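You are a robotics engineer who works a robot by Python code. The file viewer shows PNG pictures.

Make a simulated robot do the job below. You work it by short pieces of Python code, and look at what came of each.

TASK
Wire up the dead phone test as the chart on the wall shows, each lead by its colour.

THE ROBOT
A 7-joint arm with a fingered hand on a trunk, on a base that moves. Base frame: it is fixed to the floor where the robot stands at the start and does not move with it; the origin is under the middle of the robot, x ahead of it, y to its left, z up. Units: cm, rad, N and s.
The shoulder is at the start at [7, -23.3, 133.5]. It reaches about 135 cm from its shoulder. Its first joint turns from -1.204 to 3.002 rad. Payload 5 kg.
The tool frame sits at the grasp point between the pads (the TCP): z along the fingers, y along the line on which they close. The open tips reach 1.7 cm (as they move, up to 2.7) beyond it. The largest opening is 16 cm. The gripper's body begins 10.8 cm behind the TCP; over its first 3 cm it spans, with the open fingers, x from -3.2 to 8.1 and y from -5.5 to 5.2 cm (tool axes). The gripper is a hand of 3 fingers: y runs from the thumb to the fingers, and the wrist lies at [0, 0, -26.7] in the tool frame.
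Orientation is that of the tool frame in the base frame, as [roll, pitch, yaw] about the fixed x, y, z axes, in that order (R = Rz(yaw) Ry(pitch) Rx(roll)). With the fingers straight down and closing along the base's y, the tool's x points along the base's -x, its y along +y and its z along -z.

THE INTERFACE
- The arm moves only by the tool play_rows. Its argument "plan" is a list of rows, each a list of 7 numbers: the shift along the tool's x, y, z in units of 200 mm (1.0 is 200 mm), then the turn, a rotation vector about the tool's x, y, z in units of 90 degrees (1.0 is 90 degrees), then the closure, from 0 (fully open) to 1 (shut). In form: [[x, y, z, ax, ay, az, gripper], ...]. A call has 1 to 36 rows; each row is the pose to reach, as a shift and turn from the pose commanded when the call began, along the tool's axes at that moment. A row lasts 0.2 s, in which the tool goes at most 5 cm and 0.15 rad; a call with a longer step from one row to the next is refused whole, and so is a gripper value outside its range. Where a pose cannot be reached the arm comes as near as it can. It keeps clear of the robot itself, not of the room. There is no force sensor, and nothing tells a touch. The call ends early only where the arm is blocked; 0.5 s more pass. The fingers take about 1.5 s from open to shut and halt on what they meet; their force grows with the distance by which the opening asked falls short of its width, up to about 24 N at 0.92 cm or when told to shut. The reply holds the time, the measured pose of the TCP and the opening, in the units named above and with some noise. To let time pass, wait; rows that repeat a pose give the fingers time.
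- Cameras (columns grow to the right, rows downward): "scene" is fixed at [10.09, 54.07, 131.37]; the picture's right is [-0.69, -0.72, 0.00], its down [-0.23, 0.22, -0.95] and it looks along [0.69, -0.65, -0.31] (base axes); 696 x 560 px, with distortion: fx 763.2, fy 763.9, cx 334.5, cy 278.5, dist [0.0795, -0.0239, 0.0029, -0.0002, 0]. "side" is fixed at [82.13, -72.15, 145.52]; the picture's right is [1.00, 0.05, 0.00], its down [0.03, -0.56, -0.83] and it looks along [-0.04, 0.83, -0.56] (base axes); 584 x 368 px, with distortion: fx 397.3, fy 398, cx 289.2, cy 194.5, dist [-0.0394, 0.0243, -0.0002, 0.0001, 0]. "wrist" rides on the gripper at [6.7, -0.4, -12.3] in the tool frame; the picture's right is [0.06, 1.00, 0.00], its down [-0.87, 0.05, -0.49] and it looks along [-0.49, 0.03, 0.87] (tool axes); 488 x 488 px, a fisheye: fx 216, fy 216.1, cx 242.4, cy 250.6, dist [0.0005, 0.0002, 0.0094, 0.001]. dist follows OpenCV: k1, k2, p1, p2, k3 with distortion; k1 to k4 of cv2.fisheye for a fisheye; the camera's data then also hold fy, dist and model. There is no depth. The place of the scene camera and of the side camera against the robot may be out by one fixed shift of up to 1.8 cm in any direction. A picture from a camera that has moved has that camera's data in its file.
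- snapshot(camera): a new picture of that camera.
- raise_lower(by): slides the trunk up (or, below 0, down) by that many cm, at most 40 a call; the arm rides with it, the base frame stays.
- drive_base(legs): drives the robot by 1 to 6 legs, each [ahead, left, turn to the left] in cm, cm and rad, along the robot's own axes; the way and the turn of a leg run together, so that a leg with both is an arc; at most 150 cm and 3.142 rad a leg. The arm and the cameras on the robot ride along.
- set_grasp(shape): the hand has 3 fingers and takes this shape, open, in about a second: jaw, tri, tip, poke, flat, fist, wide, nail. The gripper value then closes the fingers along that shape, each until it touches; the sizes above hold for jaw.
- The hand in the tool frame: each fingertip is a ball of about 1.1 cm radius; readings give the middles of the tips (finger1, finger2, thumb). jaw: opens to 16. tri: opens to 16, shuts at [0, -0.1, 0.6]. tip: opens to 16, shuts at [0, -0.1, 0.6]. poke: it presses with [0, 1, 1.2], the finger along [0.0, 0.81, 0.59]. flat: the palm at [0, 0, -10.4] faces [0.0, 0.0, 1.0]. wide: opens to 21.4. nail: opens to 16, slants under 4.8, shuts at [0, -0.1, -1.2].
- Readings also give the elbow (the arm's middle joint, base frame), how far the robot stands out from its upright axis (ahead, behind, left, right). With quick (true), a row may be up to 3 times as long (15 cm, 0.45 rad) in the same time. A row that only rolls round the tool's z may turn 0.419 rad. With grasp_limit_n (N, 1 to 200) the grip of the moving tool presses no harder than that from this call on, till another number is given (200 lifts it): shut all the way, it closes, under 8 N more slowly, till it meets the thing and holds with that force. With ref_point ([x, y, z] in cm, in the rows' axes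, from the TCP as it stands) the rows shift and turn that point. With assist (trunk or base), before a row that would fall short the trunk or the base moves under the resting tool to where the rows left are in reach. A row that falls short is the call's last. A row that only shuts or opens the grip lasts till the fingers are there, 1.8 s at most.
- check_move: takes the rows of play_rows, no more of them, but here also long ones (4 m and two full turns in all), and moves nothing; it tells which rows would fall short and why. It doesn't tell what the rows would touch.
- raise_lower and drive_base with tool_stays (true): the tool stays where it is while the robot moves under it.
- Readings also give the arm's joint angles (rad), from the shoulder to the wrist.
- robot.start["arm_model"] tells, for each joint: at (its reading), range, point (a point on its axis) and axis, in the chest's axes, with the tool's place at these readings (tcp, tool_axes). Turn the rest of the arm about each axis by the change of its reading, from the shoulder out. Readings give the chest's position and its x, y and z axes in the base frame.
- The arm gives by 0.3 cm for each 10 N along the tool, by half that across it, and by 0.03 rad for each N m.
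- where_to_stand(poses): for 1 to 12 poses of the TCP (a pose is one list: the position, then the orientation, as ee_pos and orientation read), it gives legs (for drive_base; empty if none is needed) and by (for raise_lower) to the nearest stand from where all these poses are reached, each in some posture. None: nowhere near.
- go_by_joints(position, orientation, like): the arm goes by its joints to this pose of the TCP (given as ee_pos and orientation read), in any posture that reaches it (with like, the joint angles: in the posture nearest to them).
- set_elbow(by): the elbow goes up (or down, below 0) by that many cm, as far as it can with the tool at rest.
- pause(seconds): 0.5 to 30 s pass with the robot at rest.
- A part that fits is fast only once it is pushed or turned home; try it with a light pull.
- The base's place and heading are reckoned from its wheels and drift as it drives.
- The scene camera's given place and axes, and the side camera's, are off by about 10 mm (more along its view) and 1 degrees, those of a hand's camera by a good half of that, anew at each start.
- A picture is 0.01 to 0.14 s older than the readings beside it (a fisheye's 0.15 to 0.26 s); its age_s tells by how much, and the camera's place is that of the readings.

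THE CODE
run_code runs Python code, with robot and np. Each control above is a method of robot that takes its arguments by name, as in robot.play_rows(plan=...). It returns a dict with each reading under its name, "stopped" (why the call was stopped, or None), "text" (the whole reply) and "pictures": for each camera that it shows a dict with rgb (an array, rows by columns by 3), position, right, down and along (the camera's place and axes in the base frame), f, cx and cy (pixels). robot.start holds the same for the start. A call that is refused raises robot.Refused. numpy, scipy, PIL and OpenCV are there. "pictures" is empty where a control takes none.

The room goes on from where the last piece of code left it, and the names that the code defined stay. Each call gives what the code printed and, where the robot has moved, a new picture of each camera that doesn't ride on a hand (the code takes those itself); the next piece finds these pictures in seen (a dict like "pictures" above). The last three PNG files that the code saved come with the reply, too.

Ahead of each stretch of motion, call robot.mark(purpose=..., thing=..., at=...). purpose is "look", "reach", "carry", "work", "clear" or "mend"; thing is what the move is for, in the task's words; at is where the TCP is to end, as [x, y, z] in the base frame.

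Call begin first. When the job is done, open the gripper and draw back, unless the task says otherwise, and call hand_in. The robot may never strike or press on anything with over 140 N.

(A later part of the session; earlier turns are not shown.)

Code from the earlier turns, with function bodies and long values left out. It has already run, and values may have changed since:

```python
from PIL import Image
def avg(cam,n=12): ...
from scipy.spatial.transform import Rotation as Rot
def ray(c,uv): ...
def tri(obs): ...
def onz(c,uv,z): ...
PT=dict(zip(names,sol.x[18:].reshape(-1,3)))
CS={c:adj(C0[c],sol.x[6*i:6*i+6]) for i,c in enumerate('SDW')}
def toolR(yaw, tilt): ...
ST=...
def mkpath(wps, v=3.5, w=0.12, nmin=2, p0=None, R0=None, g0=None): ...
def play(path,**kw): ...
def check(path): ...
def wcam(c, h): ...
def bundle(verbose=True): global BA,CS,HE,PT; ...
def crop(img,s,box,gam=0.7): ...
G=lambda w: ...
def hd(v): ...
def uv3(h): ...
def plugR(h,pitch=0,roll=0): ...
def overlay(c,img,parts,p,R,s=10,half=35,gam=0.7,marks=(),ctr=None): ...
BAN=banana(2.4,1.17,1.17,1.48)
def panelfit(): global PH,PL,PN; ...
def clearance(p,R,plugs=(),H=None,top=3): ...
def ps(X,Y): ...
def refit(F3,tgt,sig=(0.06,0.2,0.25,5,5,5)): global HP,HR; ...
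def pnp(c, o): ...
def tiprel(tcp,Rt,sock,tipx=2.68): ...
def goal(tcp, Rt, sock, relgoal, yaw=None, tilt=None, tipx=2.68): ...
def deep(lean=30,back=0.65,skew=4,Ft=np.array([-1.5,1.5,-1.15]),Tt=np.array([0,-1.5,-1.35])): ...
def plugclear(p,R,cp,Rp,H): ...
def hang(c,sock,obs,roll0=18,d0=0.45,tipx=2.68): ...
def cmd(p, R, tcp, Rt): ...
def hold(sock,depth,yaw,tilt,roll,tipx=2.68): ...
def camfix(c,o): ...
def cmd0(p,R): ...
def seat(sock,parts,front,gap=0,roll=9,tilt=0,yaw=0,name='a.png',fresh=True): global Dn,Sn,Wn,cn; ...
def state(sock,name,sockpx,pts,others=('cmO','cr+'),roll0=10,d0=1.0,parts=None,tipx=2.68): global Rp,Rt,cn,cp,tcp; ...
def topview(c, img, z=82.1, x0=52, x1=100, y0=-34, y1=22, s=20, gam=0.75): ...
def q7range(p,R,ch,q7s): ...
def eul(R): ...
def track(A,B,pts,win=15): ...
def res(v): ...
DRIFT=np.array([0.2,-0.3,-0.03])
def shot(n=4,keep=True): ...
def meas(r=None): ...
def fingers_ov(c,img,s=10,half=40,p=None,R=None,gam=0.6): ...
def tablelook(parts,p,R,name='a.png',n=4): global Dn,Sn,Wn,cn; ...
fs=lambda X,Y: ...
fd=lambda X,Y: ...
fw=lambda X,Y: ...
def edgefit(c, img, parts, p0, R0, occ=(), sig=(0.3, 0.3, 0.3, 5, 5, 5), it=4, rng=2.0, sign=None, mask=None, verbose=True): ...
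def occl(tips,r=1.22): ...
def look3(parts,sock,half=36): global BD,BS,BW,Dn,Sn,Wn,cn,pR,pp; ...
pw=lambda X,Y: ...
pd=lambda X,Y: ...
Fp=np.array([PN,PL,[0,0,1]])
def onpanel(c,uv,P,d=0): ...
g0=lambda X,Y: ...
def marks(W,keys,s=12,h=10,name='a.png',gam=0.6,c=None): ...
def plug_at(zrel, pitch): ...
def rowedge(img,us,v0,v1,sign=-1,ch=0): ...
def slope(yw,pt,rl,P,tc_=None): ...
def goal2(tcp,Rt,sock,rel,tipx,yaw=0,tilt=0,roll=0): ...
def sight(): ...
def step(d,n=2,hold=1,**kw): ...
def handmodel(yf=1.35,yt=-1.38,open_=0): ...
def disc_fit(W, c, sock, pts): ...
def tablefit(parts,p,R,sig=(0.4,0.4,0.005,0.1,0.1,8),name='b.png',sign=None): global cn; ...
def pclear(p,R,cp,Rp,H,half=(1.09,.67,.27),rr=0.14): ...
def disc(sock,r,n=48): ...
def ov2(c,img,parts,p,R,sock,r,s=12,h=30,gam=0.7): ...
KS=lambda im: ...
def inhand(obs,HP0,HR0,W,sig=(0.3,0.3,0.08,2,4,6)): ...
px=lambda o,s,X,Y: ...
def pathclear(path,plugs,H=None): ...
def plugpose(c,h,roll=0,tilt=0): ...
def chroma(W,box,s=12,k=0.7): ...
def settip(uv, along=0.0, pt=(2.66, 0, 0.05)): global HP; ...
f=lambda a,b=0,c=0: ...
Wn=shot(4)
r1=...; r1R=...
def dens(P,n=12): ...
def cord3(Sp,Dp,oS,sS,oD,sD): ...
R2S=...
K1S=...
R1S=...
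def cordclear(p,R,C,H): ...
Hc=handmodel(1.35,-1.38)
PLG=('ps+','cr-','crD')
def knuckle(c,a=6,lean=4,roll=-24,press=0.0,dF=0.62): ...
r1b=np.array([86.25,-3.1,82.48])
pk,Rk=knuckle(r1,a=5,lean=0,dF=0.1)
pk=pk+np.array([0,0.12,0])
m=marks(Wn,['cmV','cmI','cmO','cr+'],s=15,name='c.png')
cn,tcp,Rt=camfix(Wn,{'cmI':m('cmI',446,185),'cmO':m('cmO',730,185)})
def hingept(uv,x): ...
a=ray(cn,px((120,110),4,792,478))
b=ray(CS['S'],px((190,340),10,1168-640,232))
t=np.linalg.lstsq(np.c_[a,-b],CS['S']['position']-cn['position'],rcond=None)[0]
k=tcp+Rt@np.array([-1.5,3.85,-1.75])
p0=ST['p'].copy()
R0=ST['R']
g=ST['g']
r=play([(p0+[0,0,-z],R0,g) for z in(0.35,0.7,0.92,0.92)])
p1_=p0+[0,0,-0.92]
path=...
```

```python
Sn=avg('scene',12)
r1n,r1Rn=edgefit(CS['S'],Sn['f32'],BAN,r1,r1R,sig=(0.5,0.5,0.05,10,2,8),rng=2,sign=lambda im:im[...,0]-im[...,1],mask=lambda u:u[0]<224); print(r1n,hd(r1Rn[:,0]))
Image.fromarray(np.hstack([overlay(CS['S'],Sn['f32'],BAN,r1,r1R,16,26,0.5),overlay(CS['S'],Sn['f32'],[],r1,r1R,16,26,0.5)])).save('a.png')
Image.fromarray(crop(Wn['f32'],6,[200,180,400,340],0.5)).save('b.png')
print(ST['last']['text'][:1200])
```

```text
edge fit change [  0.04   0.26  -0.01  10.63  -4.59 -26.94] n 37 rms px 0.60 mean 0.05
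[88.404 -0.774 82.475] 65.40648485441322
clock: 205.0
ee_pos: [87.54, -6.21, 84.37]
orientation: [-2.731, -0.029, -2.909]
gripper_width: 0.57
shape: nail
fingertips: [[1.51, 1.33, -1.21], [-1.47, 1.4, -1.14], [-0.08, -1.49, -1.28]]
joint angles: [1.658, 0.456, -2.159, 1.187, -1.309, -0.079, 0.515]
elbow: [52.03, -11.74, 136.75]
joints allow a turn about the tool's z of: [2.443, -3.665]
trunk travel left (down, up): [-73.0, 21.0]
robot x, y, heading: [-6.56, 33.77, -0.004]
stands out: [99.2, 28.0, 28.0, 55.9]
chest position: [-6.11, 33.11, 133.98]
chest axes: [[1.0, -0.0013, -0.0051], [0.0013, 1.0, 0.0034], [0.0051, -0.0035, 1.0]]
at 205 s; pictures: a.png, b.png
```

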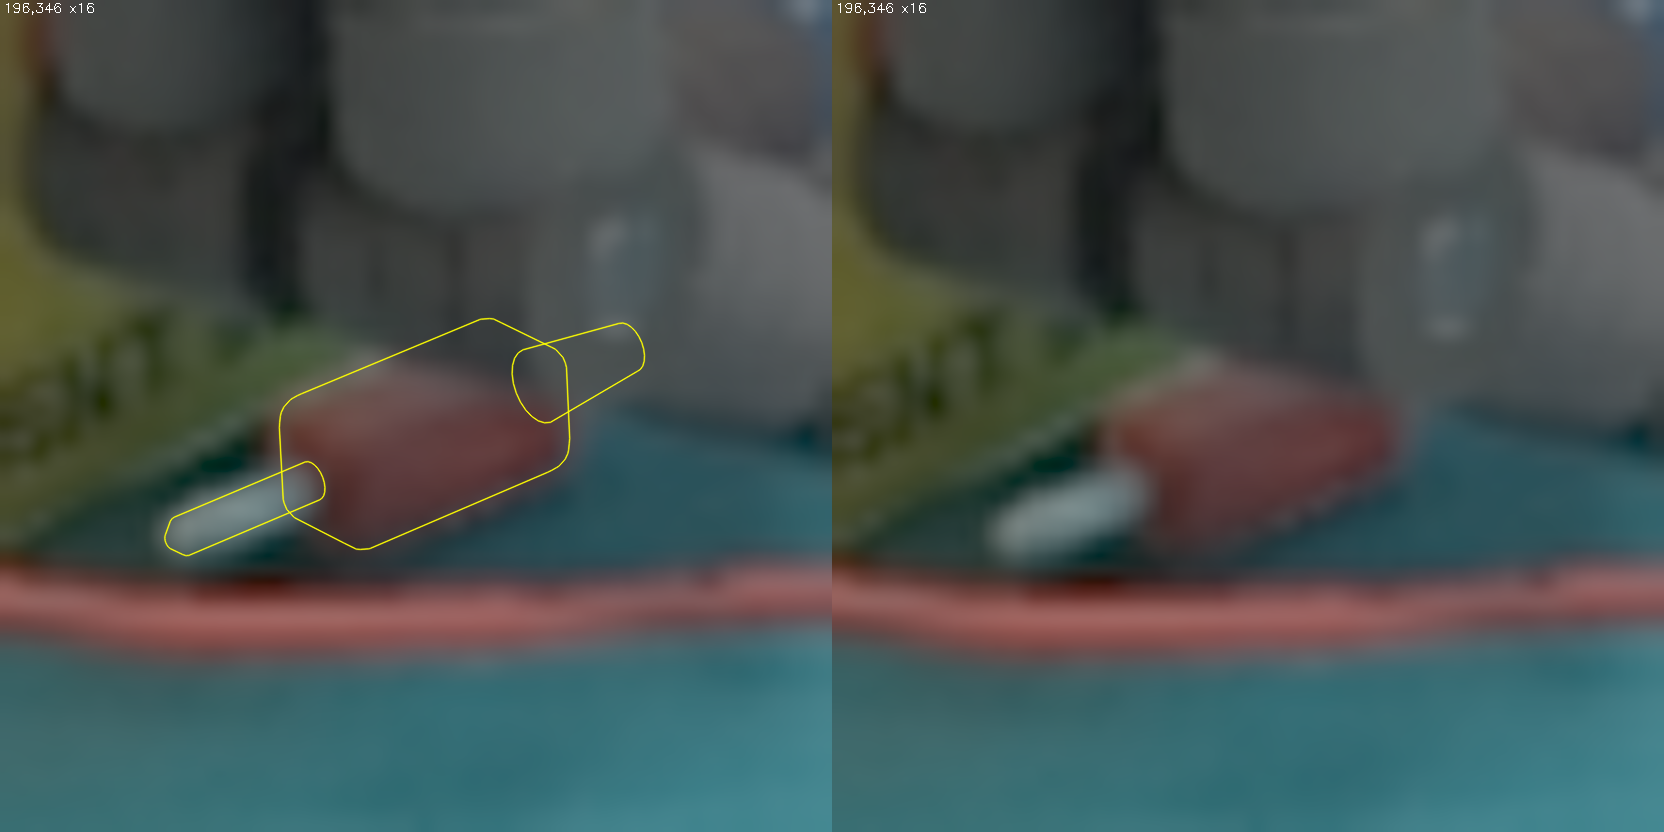

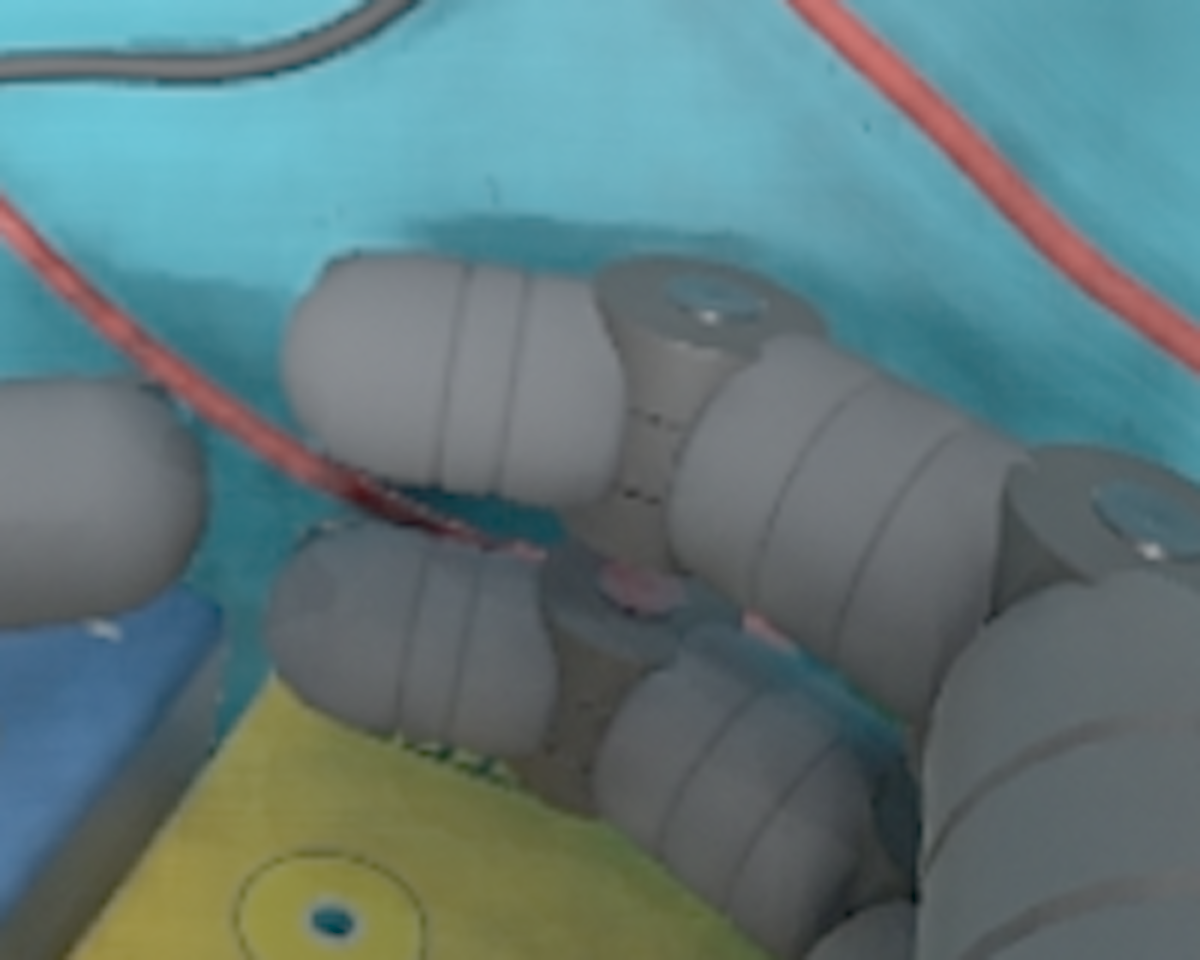

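```python
WO=4.5; op=(WO-0.45)/2; Hw=handmodel(open_=op); DIP=np.array([-1.5,3.85+0.85*op,-1.75])
def hook(k,a=0,lean=2.5,roll=-35):
    R=Rot.from_rotvec(np.radians(roll)*uv3(PH+a)).as_matrix()@toolR(PH+a,lean); return np.array(k,float)-R@DIP,R
def onp(y,d,z):
    q=PT['cmO']+PL*(y-PT['cmO'][1])/PL[1]-PN*d; q[2]=z; return q
k0=onp(-4.1,1.35,81.9+1.33); print(k0)
ph0,Rh0=hook(k0,a=1)
print(clearance(ph0,Rh0,PLG,Hw,6),plugclear(ph0,Rh0,r1,r1R,Hw),cordclear(ph0,Rh0,R1S,Hw))
k1_=np.array([86.15,-3.2,k0[2]]); ph1,Rh1=hook(k1_,a=-20,lean=0)
sw=mkpath([(*hook(k0+[-1.6,0,0],a=-3),G(WO)),(ph1,Rh1,G(WO))],v=0.7,w=0.06,p0=ph0,R0=Rh0,g0=G(WO))
for p,R,g in sw: print(p.round(1),clearance(p,R,PLG,Hw,3),cordclear(p,R,R2S,Hw)[0],cordclear(p,R,K1S[[0,1,3,4,5,6]],Hw)[0])
p0=ST['p']; R0=ST['R']
ap=mkpath([(p0+[-0.1,-0.1,1.6],R0,G(0.7)),(*hook(k0+[-0.9,1.2,2.9],a=2,roll=-33),G(3.6)),(*hook(k0+[-0.15,0,1.7],a=1),G(WO)),(*hook(k0+[0,0,0.75],a=1),G(WO))],v=1.1,w=0.07)
for p,R,g in ap:
    H=handmodel(open_=(16*(1-g)-0.45)/2); print(p.round(1),round(16*(1-g),1),clearance(p,R,PLG,H,2),plugclear(p,R,r1,r1R,H)[0])
check(ap)
```

```text
[89.847 -4.304 83.23 ]
[(-0.29, 'Tdist', 'plug cr-'), (-0.03, 'Bmid', 'table'), (-0.01, 'Tdist', 'relief cr-'), (0.02, 'Bdist', 'table'), (0.08, 'Fmid', 'table'), (0.13, 'Fdist', 'table')] [(-0.32, 'Fmid', 'cord'), (-0.1, 'Fdist', 'cord')] [(-0.09, 'Fmid'), (0.02, 'Fdist')]
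[ 89.2 -10.1  84.9] [(-0.29, 'Tdist', 'plug cr-'), (-0.03, 'Bmid', 'table'), (-0.01, 'Tdist', 'relief cr-')] (2.35, 'Bprox') (0.78, 'Tdist')
[ 88.6 -10.1  84.9] [(-0.03, 'Bmid', 'table'), (-0.01, 'Tdist', 'relief cr-'), (0.02, 'Bdist', 'table')] (1.96, 'Bprox') (0.22, 'Tdist')
[ 87.9 -10.   84.9] [(-0.03, 'Bmid', 'table'), (0.01, 'Tdist', 'relief cr-'), (0.02, 'Bdist', 'table')] (1.57, 'Bprox') (0.07, 'Tdist')
[ 87.3 -10.   84.9] [(-0.03, 'Bmid', 'table'), (0.02, 'Bdist', 'table'), (0.03, 'Tdist', 'relief cr-')] (1.21, 'Bprox') (0.09, 'Tdist')
[86.7 -9.9 84.9] [(-0.01, 'Bmid', 'table'), (0.04, 'Bdist', 'table'), (0.08, 'Fmid', 'table')] (1.04, 'Bprox') (0.15, 'Tdist')
[86.1 -9.8 84.9] [(0.01, 'Bmid', 'table'), (0.06, 'Bdist', 'table'), (0.08, 'Fmid', 'table')] (0.81, 'Bprox') (-0.25, 'Bdist')
[85.5 -9.5 85. ] [(0.02, 'Bmid', 'table'), (0.07, 'Bdist', 'table'), (0.08, 'Fmid', 'table')] (0.66, 'Bprox') (-0.6, 'Bdist')
[84.9 -9.2 85. ] [(0.04, 'Bmid', 'table'), (0.08, 'Fmid', 'table'), (0.09, 'Bdist', 'table')] (0.45, 'Bprox') (-0.58, 'Bdist')
[84.3 -8.9 85. ] [(0.06, 'Bmid', 'table'), (0.08, 'Fmid', 'table'), (0.11, 'Bdist', 'table')] (0.26, 'Bprox') (-0.33, 'Bdist')
[83.8 -8.5 85. ] [(0.07, 'Bmid', 'table'), (0.08, 'Fmid', 'table'), (0.12, 'Bdist', 'table')] (0.18, 'Bprox') (-0.28, 'Bdist')
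[83.6 -8.4 85. ] [(0.08, 'Bmid', 'table'), (0.08, 'Fmid', 'table'), (0.13, 'Bdist', 'table')] (0.08, 'Bmid') (-0.23, 'Bdist')
[87.3 -6.1 84.2] 0.5 [(1.03, 'Fmid', 'table'), (1.08, 'Fdist', 'table')] (-0.02, 'Fmid', 'body')
[87.2 -6.1 85.2] 0.7 [(1.71, 'Tmid', 'plug cr-'), (1.76, 'Fdist', 'cm')] (0.95, 'Fmid', 'body')
[87.3 -6.4 86. ] 1.3 [(1.73, 'Fdist', 'cm'), (1.8, 'Fmid', 'cm')] (1.58, 'Fmid', 'body')
[87.7 -7.2 86.9] 2.1 [(1.48, 'Fdist', 'cm'), (1.52, 'Fmid', 'cm')] (2.04, 'Fmid', 'body')
[88.2 -8.2 87.5] 2.9 [(1.12, 'Fdist', 'cm'), (1.14, 'Fmid', 'cm')] (2.41, 'Fmid', 'body')
[88.7 -9.1 87.6] 3.7 [(0.77, 'Fmid', 'cm'), (0.81, 'Fdist', 'cm')] (2.39, 'Fmid', 'cord')
[ 89.1 -10.   86.9] 4.3 [(0.41, 'Fmid', 'cm'), (0.44, 'Fdist', 'cr')] (1.49, 'Fmid', 'cord')
[ 89.4 -10.1  86.1] 4.5 [(0.19, 'Fmid', 'cm'), (0.22, 'Fdist', 'cr')] (0.51, 'Fmid', 'cord')
[ 89.4 -10.1  85.7] 4.5 [(0.15, 'Fmid', 'cm'), (0.19, 'Fdist', 'cr')] (0.12, 'Fmid', 'cord')
every row is in reach
fingertips at the last pose, as now bent (base frame): [[87.7, -9.0, 86.1], [90.7, -8.4, 86.0], [89.6, -10.9, 87.8]]
at 205 s; pictures: scene, side
```

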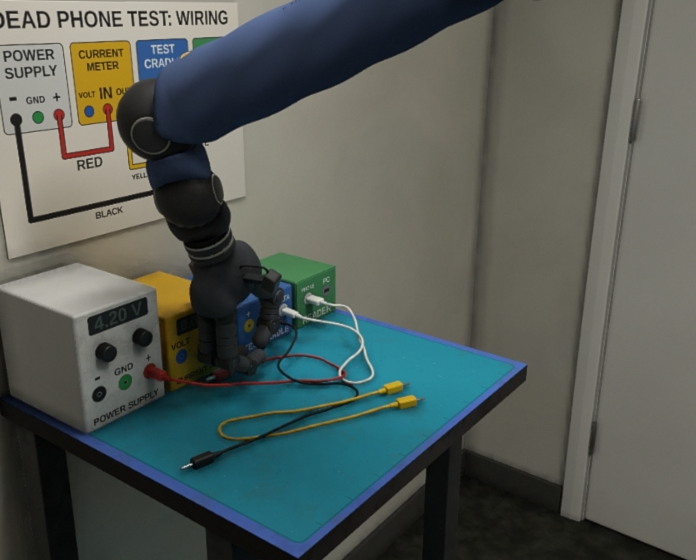

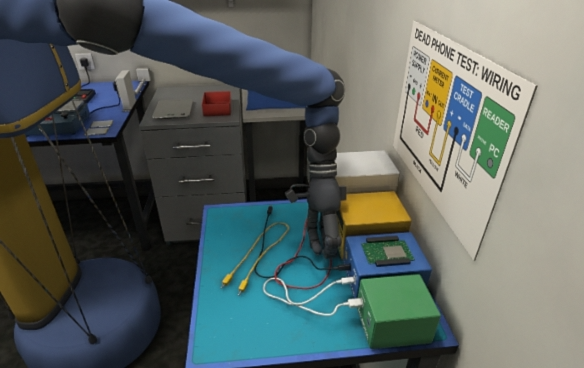

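```python
R1C=np.array([[88.77,-3.0,82.48],[88.75,-4.2,82.35],[88.6,-7.4,82.15],[87.8,-10.2,82.12]])
for WO in(4.6,):
  op=(WO-0.45)/2; Hw=handmodel(open_=op); DIP=np.array([-1.5,3.85+0.85*op,-1.75]); Hn={k:v for k,v in Hw.items()}
  for roll in(-35,-39,-43):
    for y in(-4.8,-5.6,-6.4):
        p,R=hook(onp(y,1.4,83.2),a=1,lean=2,roll=roll)
        print(roll,y,[c for c in clearance(p,R,PLG,Hw,12) if c[2]!='table'][:3],[c for c in plugclear(p,R,r1,r1R,Hw)],cordclear(p,R,R1C,Hw)[0])
```

```text
-35 -4.8 [(0.03, 'Tdist', 'plug cr-'), (0.23, 'Fmid', 'cm'), (0.24, 'Fdist', 'cr')] [(-0.3, 'Fmid', 'cord'), (-0.09, 'Fdist', 'cord')] (-0.23, 'Fmid')
-35 -5.6 [(0.21, 'Fmid', 'cr'), (0.24, 'Fdist', 'cr'), (0.24, 'Fprox', 'cm')] [(-0.12, 'Fmid', 'cord'), (0.23, 'Fdist', 'cord')] (-0.0, 'Fmid')
-35 -6.4 [(0.21, 'Fmid', 'cr'), (0.24, 'Fdist', 'cr'), (0.24, 'Fprox', 'cm')] [(0.45, 'Fmid', 'cord'), (0.83, 'Fdist', 'cord')] (0.01, 'Bmid')
-39 -4.8 [(0.12, 'palm', 'cm'), (0.23, 'Fmid', 'cm'), (0.24, 'Fdist', 'cr')] [(-0.31, 'Fmid', 'cord'), (-0.09, 'Fdist', 'cord')] (-0.23, 'Fmid')
-39 -5.6 [(0.12, 'palm', 'cm'), (0.2, 'Fmid', 'cr'), (0.24, 'Fdist', 'cr')] [(-0.11, 'Fmid', 'cord'), (0.23, 'Fdist', 'cord')] (-0.0, 'Fmid')
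-39 -6.4 [(0.12, 'palm', 'cm'), (0.2, 'Fmid', 'cr'), (0.24, 'Fdist', 'cr')] [(0.38, 'Fmid', 'cord'), (0.83, 'Fdist', 'cord')] (0.01, 'Bmid')
-43 -4.8 [(0.02, 'palm', 'cm'), (0.23, 'Fmid', 'cm'), (0.24, 'Fdist', 'cr')] [(-0.36, 'Fmid', 'cord'), (-0.09, 'Fdist', 'cord')] (-0.2, 'Fmid')
-43 -5.6 [(0.02, 'palm', 'cm'), (0.2, 'Fmid', 'cr'), (0.24, 'Fdist', 'cr')] [(-0.07, 'Fmid', 'cord'), (0.23, 'Fdist', 'cord')] (-0.03, 'Fmid')
-43 -6.4 [(0.02, 'palm', 'cm'), (0.2, 'Fmid', 'cr'), (0.24, 'Fdist', 'cr')] [(0.31, 'Fmid', 'cord'), (0.83, 'Fdist', 'cord')] (-0.02, 'Bmid')
at 205 s; pictures: none, as the robot has not moved
```

```python
k0=onp(-6.0,1.47,83.22); RL=-37
p0=ST['p']; R0=ST['R']; cor=np.array([0,0.05,0])
def hk(k,**kw):
    p,R=hook(k,**kw); return p+cor,R
ap=mkpath([(p0+[-0.1,-0.1,1.6],R0,G(0.7)),(*hk(k0+[-1.0,2.0,3.0],a=2,roll=-34),G(3.6)),(*hk(k0+[-0.25,0.1,2.0],a=1,roll=RL),G(WO)),(*hk(k0+[-0.05,0,0.9],a=1,roll=RL),G(WO))],v=1.2,w=0.07)
print(min(clearance(p,R,PLG,handmodel(open_=(16*(1-g)-0.45)/2),1)[0] for p,R,g in ap))
robot.mark(purpose='mend',thing='red lead: hook the cord to draw the free plug away from the meter',at=[float(x) for x in hook(k0,a=1,roll=RL)[0]])
play(ap+[ap[-1]])
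Wn=shot(4); Sn=avg('scene',4); Dn=avg('side',4); cn=wcam(Wn,HE)
m=marks(Wn,['cmI','cmO','cr+'],s=15,name='c.png')
Image.fromarray(crop(Wn['f32'],4,[120,110,480,400],0.6)).save('b.png')
Image.fromarray(np.hstack([crop(Sn['f32'],8,[195,280,315,400],0.55),crop(Dn['f32'],12,[295,215,375,295],0.6)])).save('a.png'); print(Wn['tips'])
```

```text
(0.31, 'Fmid', 'cr')
stopped None | t 207.3 | pos [ 89.52 -12.12  86.17] err [ 0.012 -0.213  0.12 ] roterr deg [-0.053 -0.136 -0.238] | open 4.72
  tips [[1.51, 3.4, -1.06], [-1.41, 3.4, -1.11], [-0.02, -3.37, -1.36]] q [1.669, 0.424, -2.246, 1.159, -1.34, -0.241, 0.604] elbow [52.4, -10.34, 136.63]
[[ 1.51  3.4  -1.06]
 [-1.41  3.4  -1.11]
 [-0.02 -3.37 -1.36]]
at 207 s; pictures: scene, side, c.png, b.png, a.png
```

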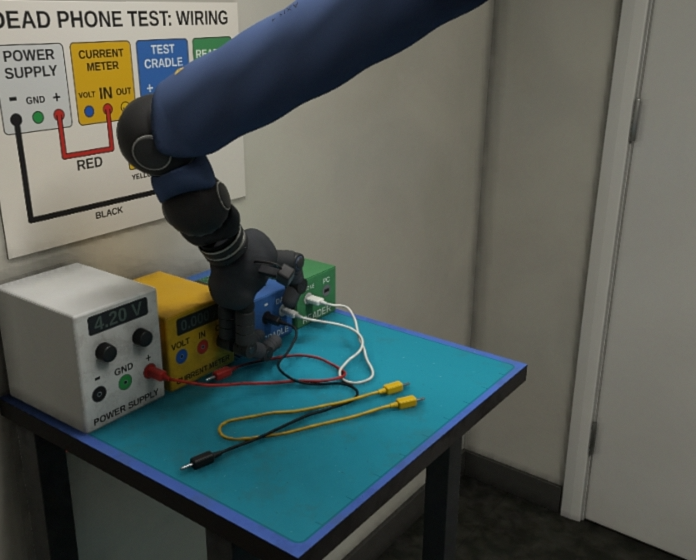

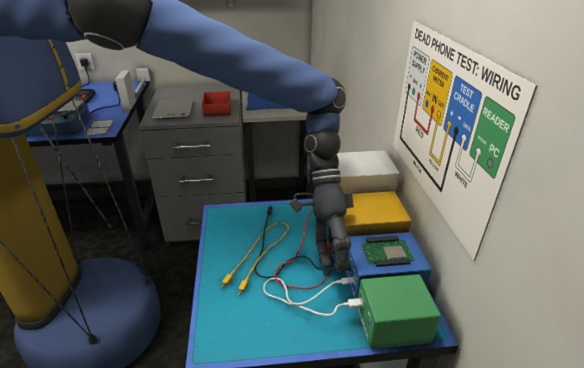

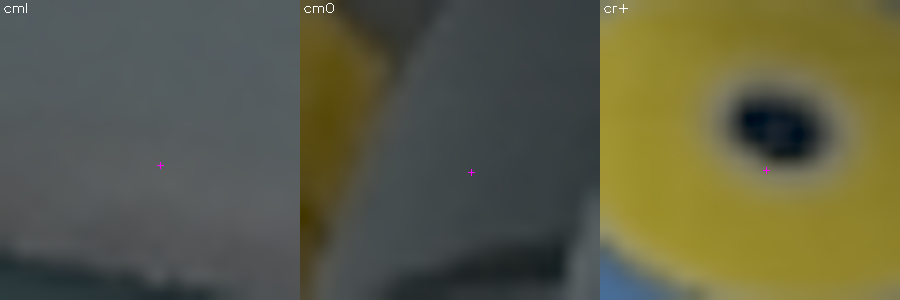

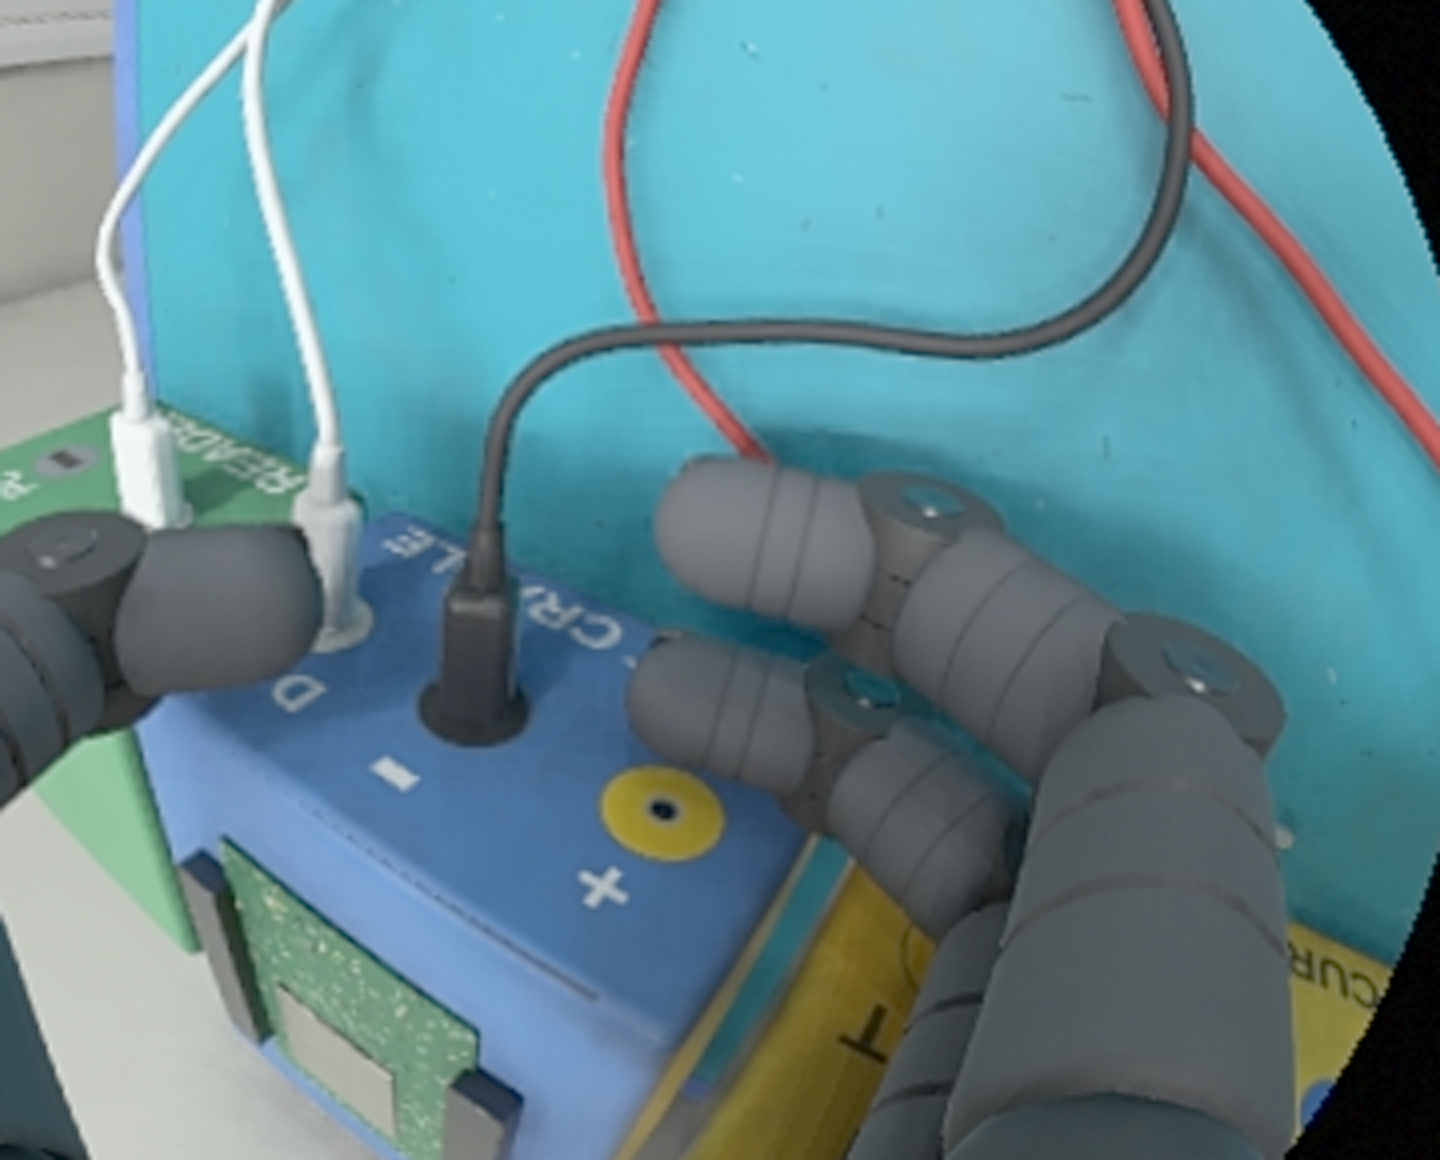

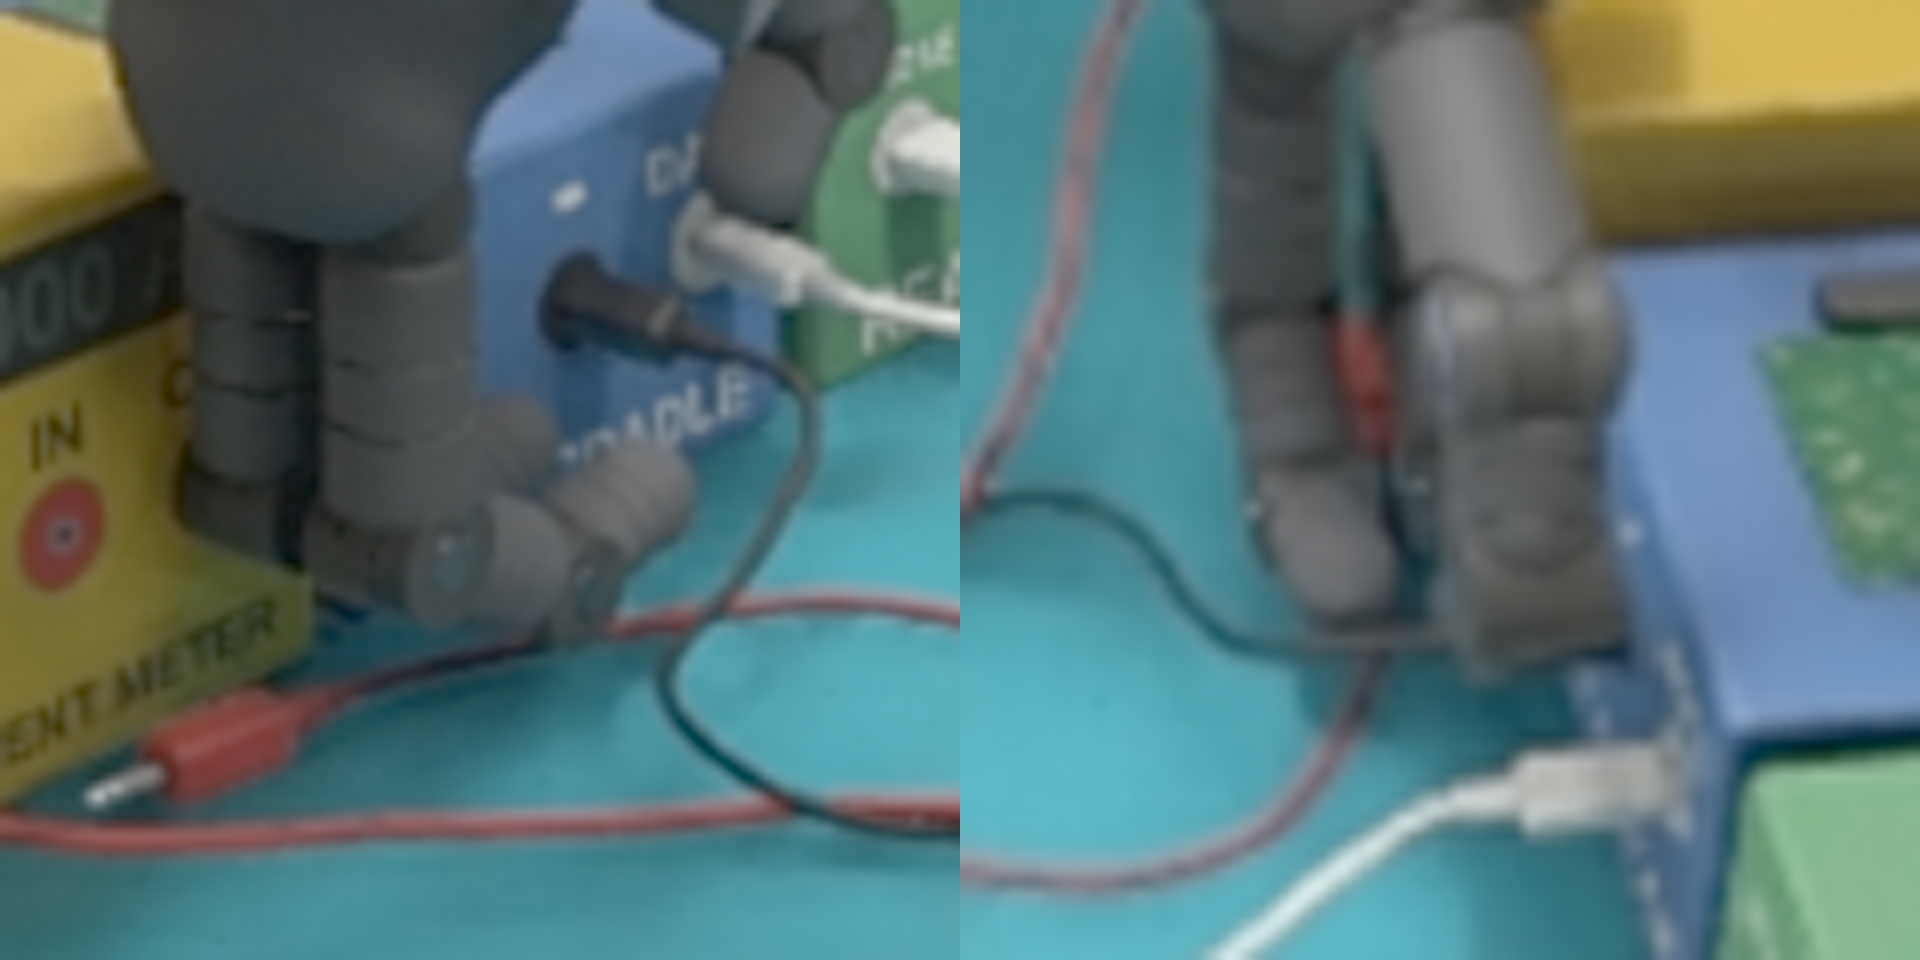

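```python
cn,tcp,Rt=camfix(Wn,{'cr+':m('cr+',778,126),'cr-':px((120,110),4,473,708)})
a=ray(cn,px((120,110),4,932,503)); b=ray(CS['S'],px((195,280),8,585,588)); t=np.linalg.lstsq(np.c_[a,-b],CS['S']['position']-cn['position'],rcond=None)[0]; print('B hinge face',Rt.T@(cn['position']+a*t[0]-tcp),Rt.T@(CS['S']['position']+b*t[1]-tcp),'model',DIP)
print(hingept(px((120,110),4,932,503),2.55),hingept(px((120,110),4,868,686),-0.45),hingept(px((120,110),4,1203,665),2.7))
for x in(-1.5,1.5):
    k=tcp+Rt@np.array([x,DIP[1],DIP[2]]); print(k,Fp@(k-PT['cmO']))
print(tcp-ST['p'],clearance(tcp-[0,0,0.95],Rt,PLG,Hw,8))
```

```text
shift [0.114 0.063 0.098] res [-0.7  1.2  0.6 -0.8]
B hinge face [ 2.484  5.797 -2.005] [ 2.462  5.804 -2.019] model [-1.5    5.614 -1.75 ]
[ 2.55   5.701 -2.155] [-0.45   5.654 -2.111] [ 2.7    7.416 -5.957]
[90.083 -6.278 84.336] [-1.416 -3.371 -2.018]
[87.141 -6.855 84.225] [-4.411 -3.496 -2.129]
[ 0.098 -0.109  0.201] [(0.12, 'Bmid', 'table'), (0.17, 'Bdist', 'table'), (0.21, 'Fmid', 'cr'), (0.24, 'Fmid', 'table'), (0.26, 'Fdist', 'cr'), (0.28, 'Fprox', 'cm'), (0.29, 'Fdist', 'table'), (0.32, 'Fmid', 'cm')]
at 207 s; pictures: none, as the robot has not moved
```

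```python
HT={k:v for k,v in Hw.items() if k[0]=='T'}; dz=1.15
print(clearance(tcp-[0,0,dz],Rt,PLG+('rdP',),HT,3))
off=tcp-ST['p']; kz=(tcp+Rt@DIP)[2]-dz; kF=tcp+Rt@DIP; kF[2]=kz
def hk(k,**kw):
    p,R=hook(k,**kw); return p-off,R
W_=[(ST['p']-[0,0,dz],ST['R'],G(WO)),(*hk(kF+[-1.5,0.5,0],a=-2,lean=2,roll=RL),G(WO)),(*hk([86.2,-3.6,kz],a=-20,lean=1,roll=RL),G(WO))]
dn=[(ST['p']-[0,0,z],ST['R'],G(WO)) for z in(0.4,0.85,dz)]
sw=mkpath(W_[1:],v=0.7,w=0.06,p0=W_[0][0],R0=W_[0][1],g0=G(WO))
print([clearance(p+off,R,PLG,HT,1)[0][0] for p,R,g in sw])
assert clearance(tcp-[0,0,dz],Rt,PLG,HT,1)[0][0]>0.15
robot.mark(purpose='work',thing='red lead: draw the free plug away from the meter by its cord',at=[float(x) for x in W_[-1][0]])
play(dn+sw[:5]+[sw[4]])
Wn=shot(3); Sn=avg('scene',4); Dn=avg('side',4)
Image.fromarray(crop(Wn['f32'],4,[120,110,480,400],0.6)).save('b.png')
Image.fromarray(np.hstack([crop(Sn['f32'],8,[195,280,315,400],0.55),crop(Dn['f32'],12,[295,215,375,295],0.6)])).save('a.png'); print(len(sw))
```

```text
[(0.81, 'Tdist', 'plug cr-'), (0.86, 'Tdist', 'plug crD'), (1.06, 'Tdist', 'relief crD')]
[0.81, 0.92, 0.85, 0.72, 0.73, 0.92, 1.41, 1.97, 2.54, 3.13, 3.69, 3.9]
stopped None | t 209.3 | pos [ 86.92 -11.18  85.08] err [ 0.001 -0.162  0.149] roterr deg [-0.044 -0.095 -0.031] | open 4.71
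  tips [[1.51, 3.4, -1.06], [-1.41, 3.4, -1.11], [0.08, -3.58, -1.28]] q [1.644, 0.41, -2.222, 1.152, -1.419, -0.215, 0.716] elbow [52.69, -9.23, 135.88]
12
at 209 s; pictures: scene, side, b.png, a.png
```

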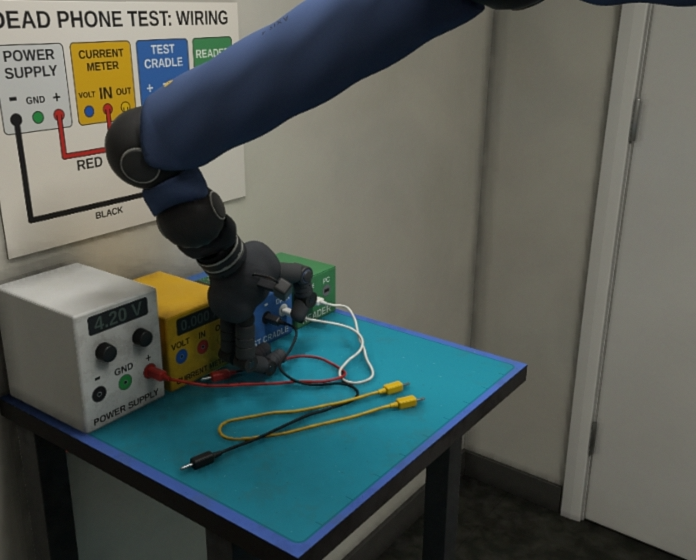

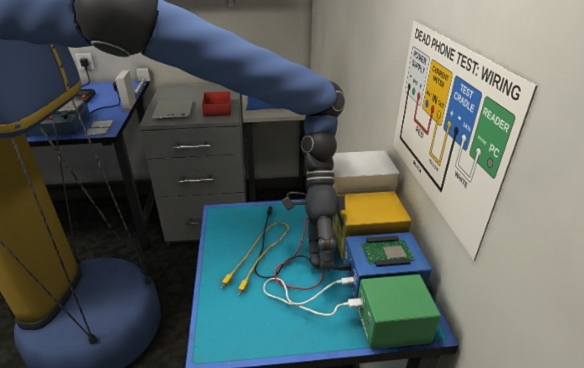

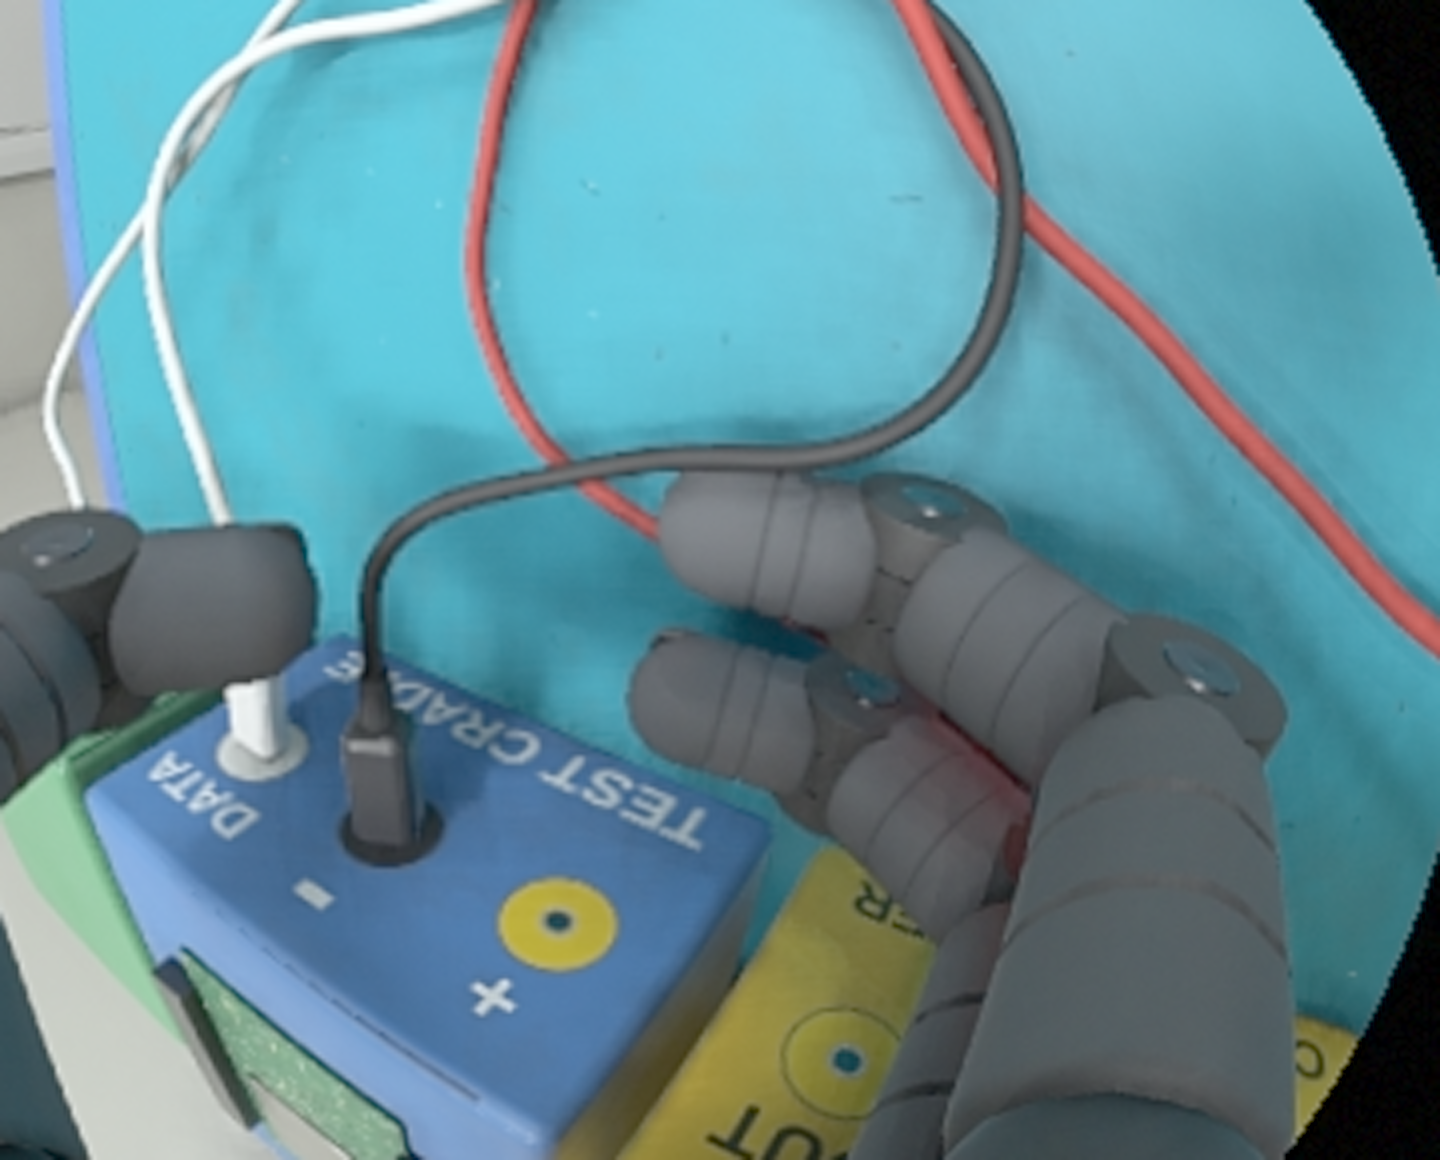

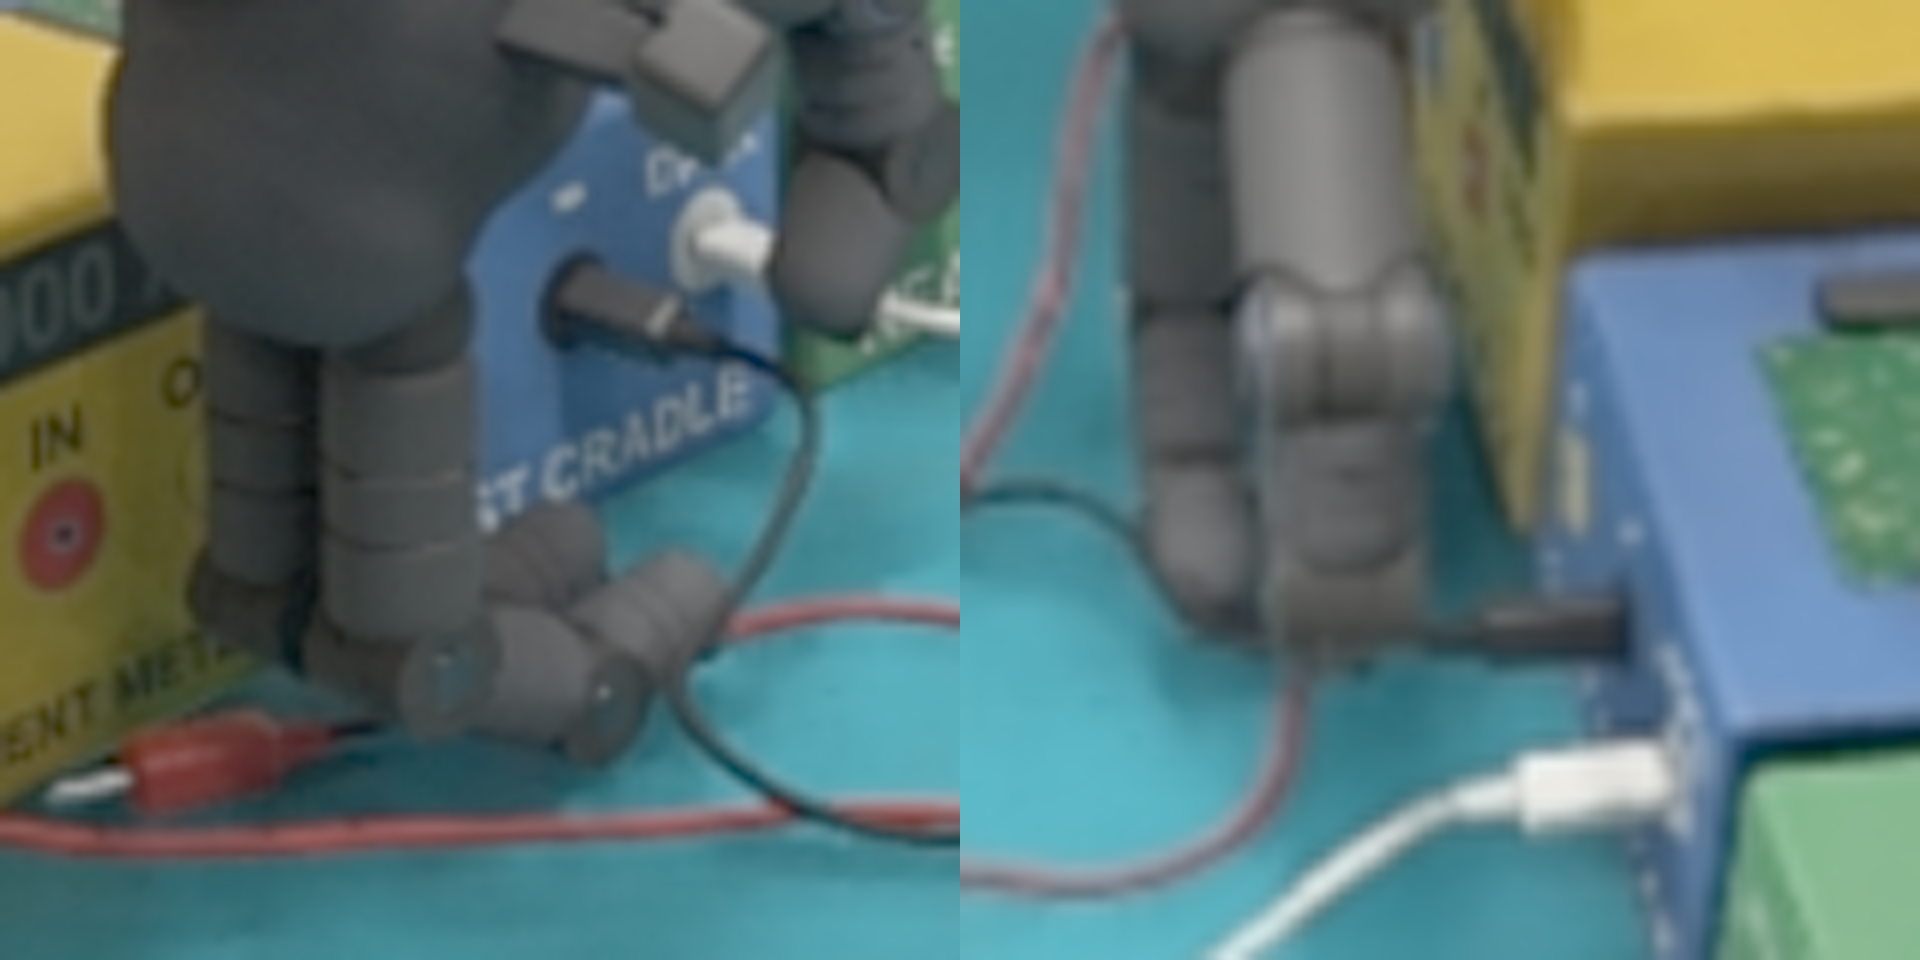

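```python
RS=lambda im:im[...,0]-im[...,1]
def sfit(p,h,img,sign=RS,name=None):
    for rng in(4,2): p,R=edgefit(CS['S'],img,BAN[:1]+BAN[2:],p,plugR(h),sig=(0.6,0.6,0.005,0.1,0.1,12),rng=rng,sign=sign,verbose=False); h=hd(R[:,0])
    print('plug',p.round(2),'heading',round(h,1),'from panel',round(-(p-PT['cmI'])@PN,2)); return p,h
t_=onz(CS['S'],px((195,280),8,45,795),82.48); b_=onz(CS['S'],px((195,280),8,330,735),82.48); print(t_,b_,hd(t_-b_))
r1n,hr=sfit(t_-uv3(hd(t_-b_))*2.68,hd(t_-b_),Sn['f32'])
play(sw[5:]+[sw[-1]])
Wn=shot(3); Sn=avg('scene',6); Dn=avg('side',4)
Image.fromarray(crop(Wn['f32'],4,[120,110,480,400],0.6)).save('b.png')
Image.fromarray(np.hstack([crop(Sn['f32'],8,[185,290,305,410],0.55),crop(Dn['f32'],12,[275,215,355,295],0.6)])).save('a.png')
```

```text
[89.183  2.376 82.48 ] [87.645 -2.34  82.48 ] 71.93301222509518
plug [88.37 -0.23 82.48] heading 71.1 from panel 2.25
stopped None | t 211.3 | pos [83.55 -8.58 85.17] err [-0.024  0.068  0.225] roterr deg [0.158 0.142 0.001] | open 4.71
  tips [[1.53, 3.38, -1.18], [-1.41, 3.4, -1.11], [0.08, -3.58, -1.28]] q [1.662, 0.312, -2.332, 1.084, -1.475, 0.026, 0.944] elbow [54.55, -4.47, 136.41]
at 211 s; pictures: scene, side, b.png, a.png
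```

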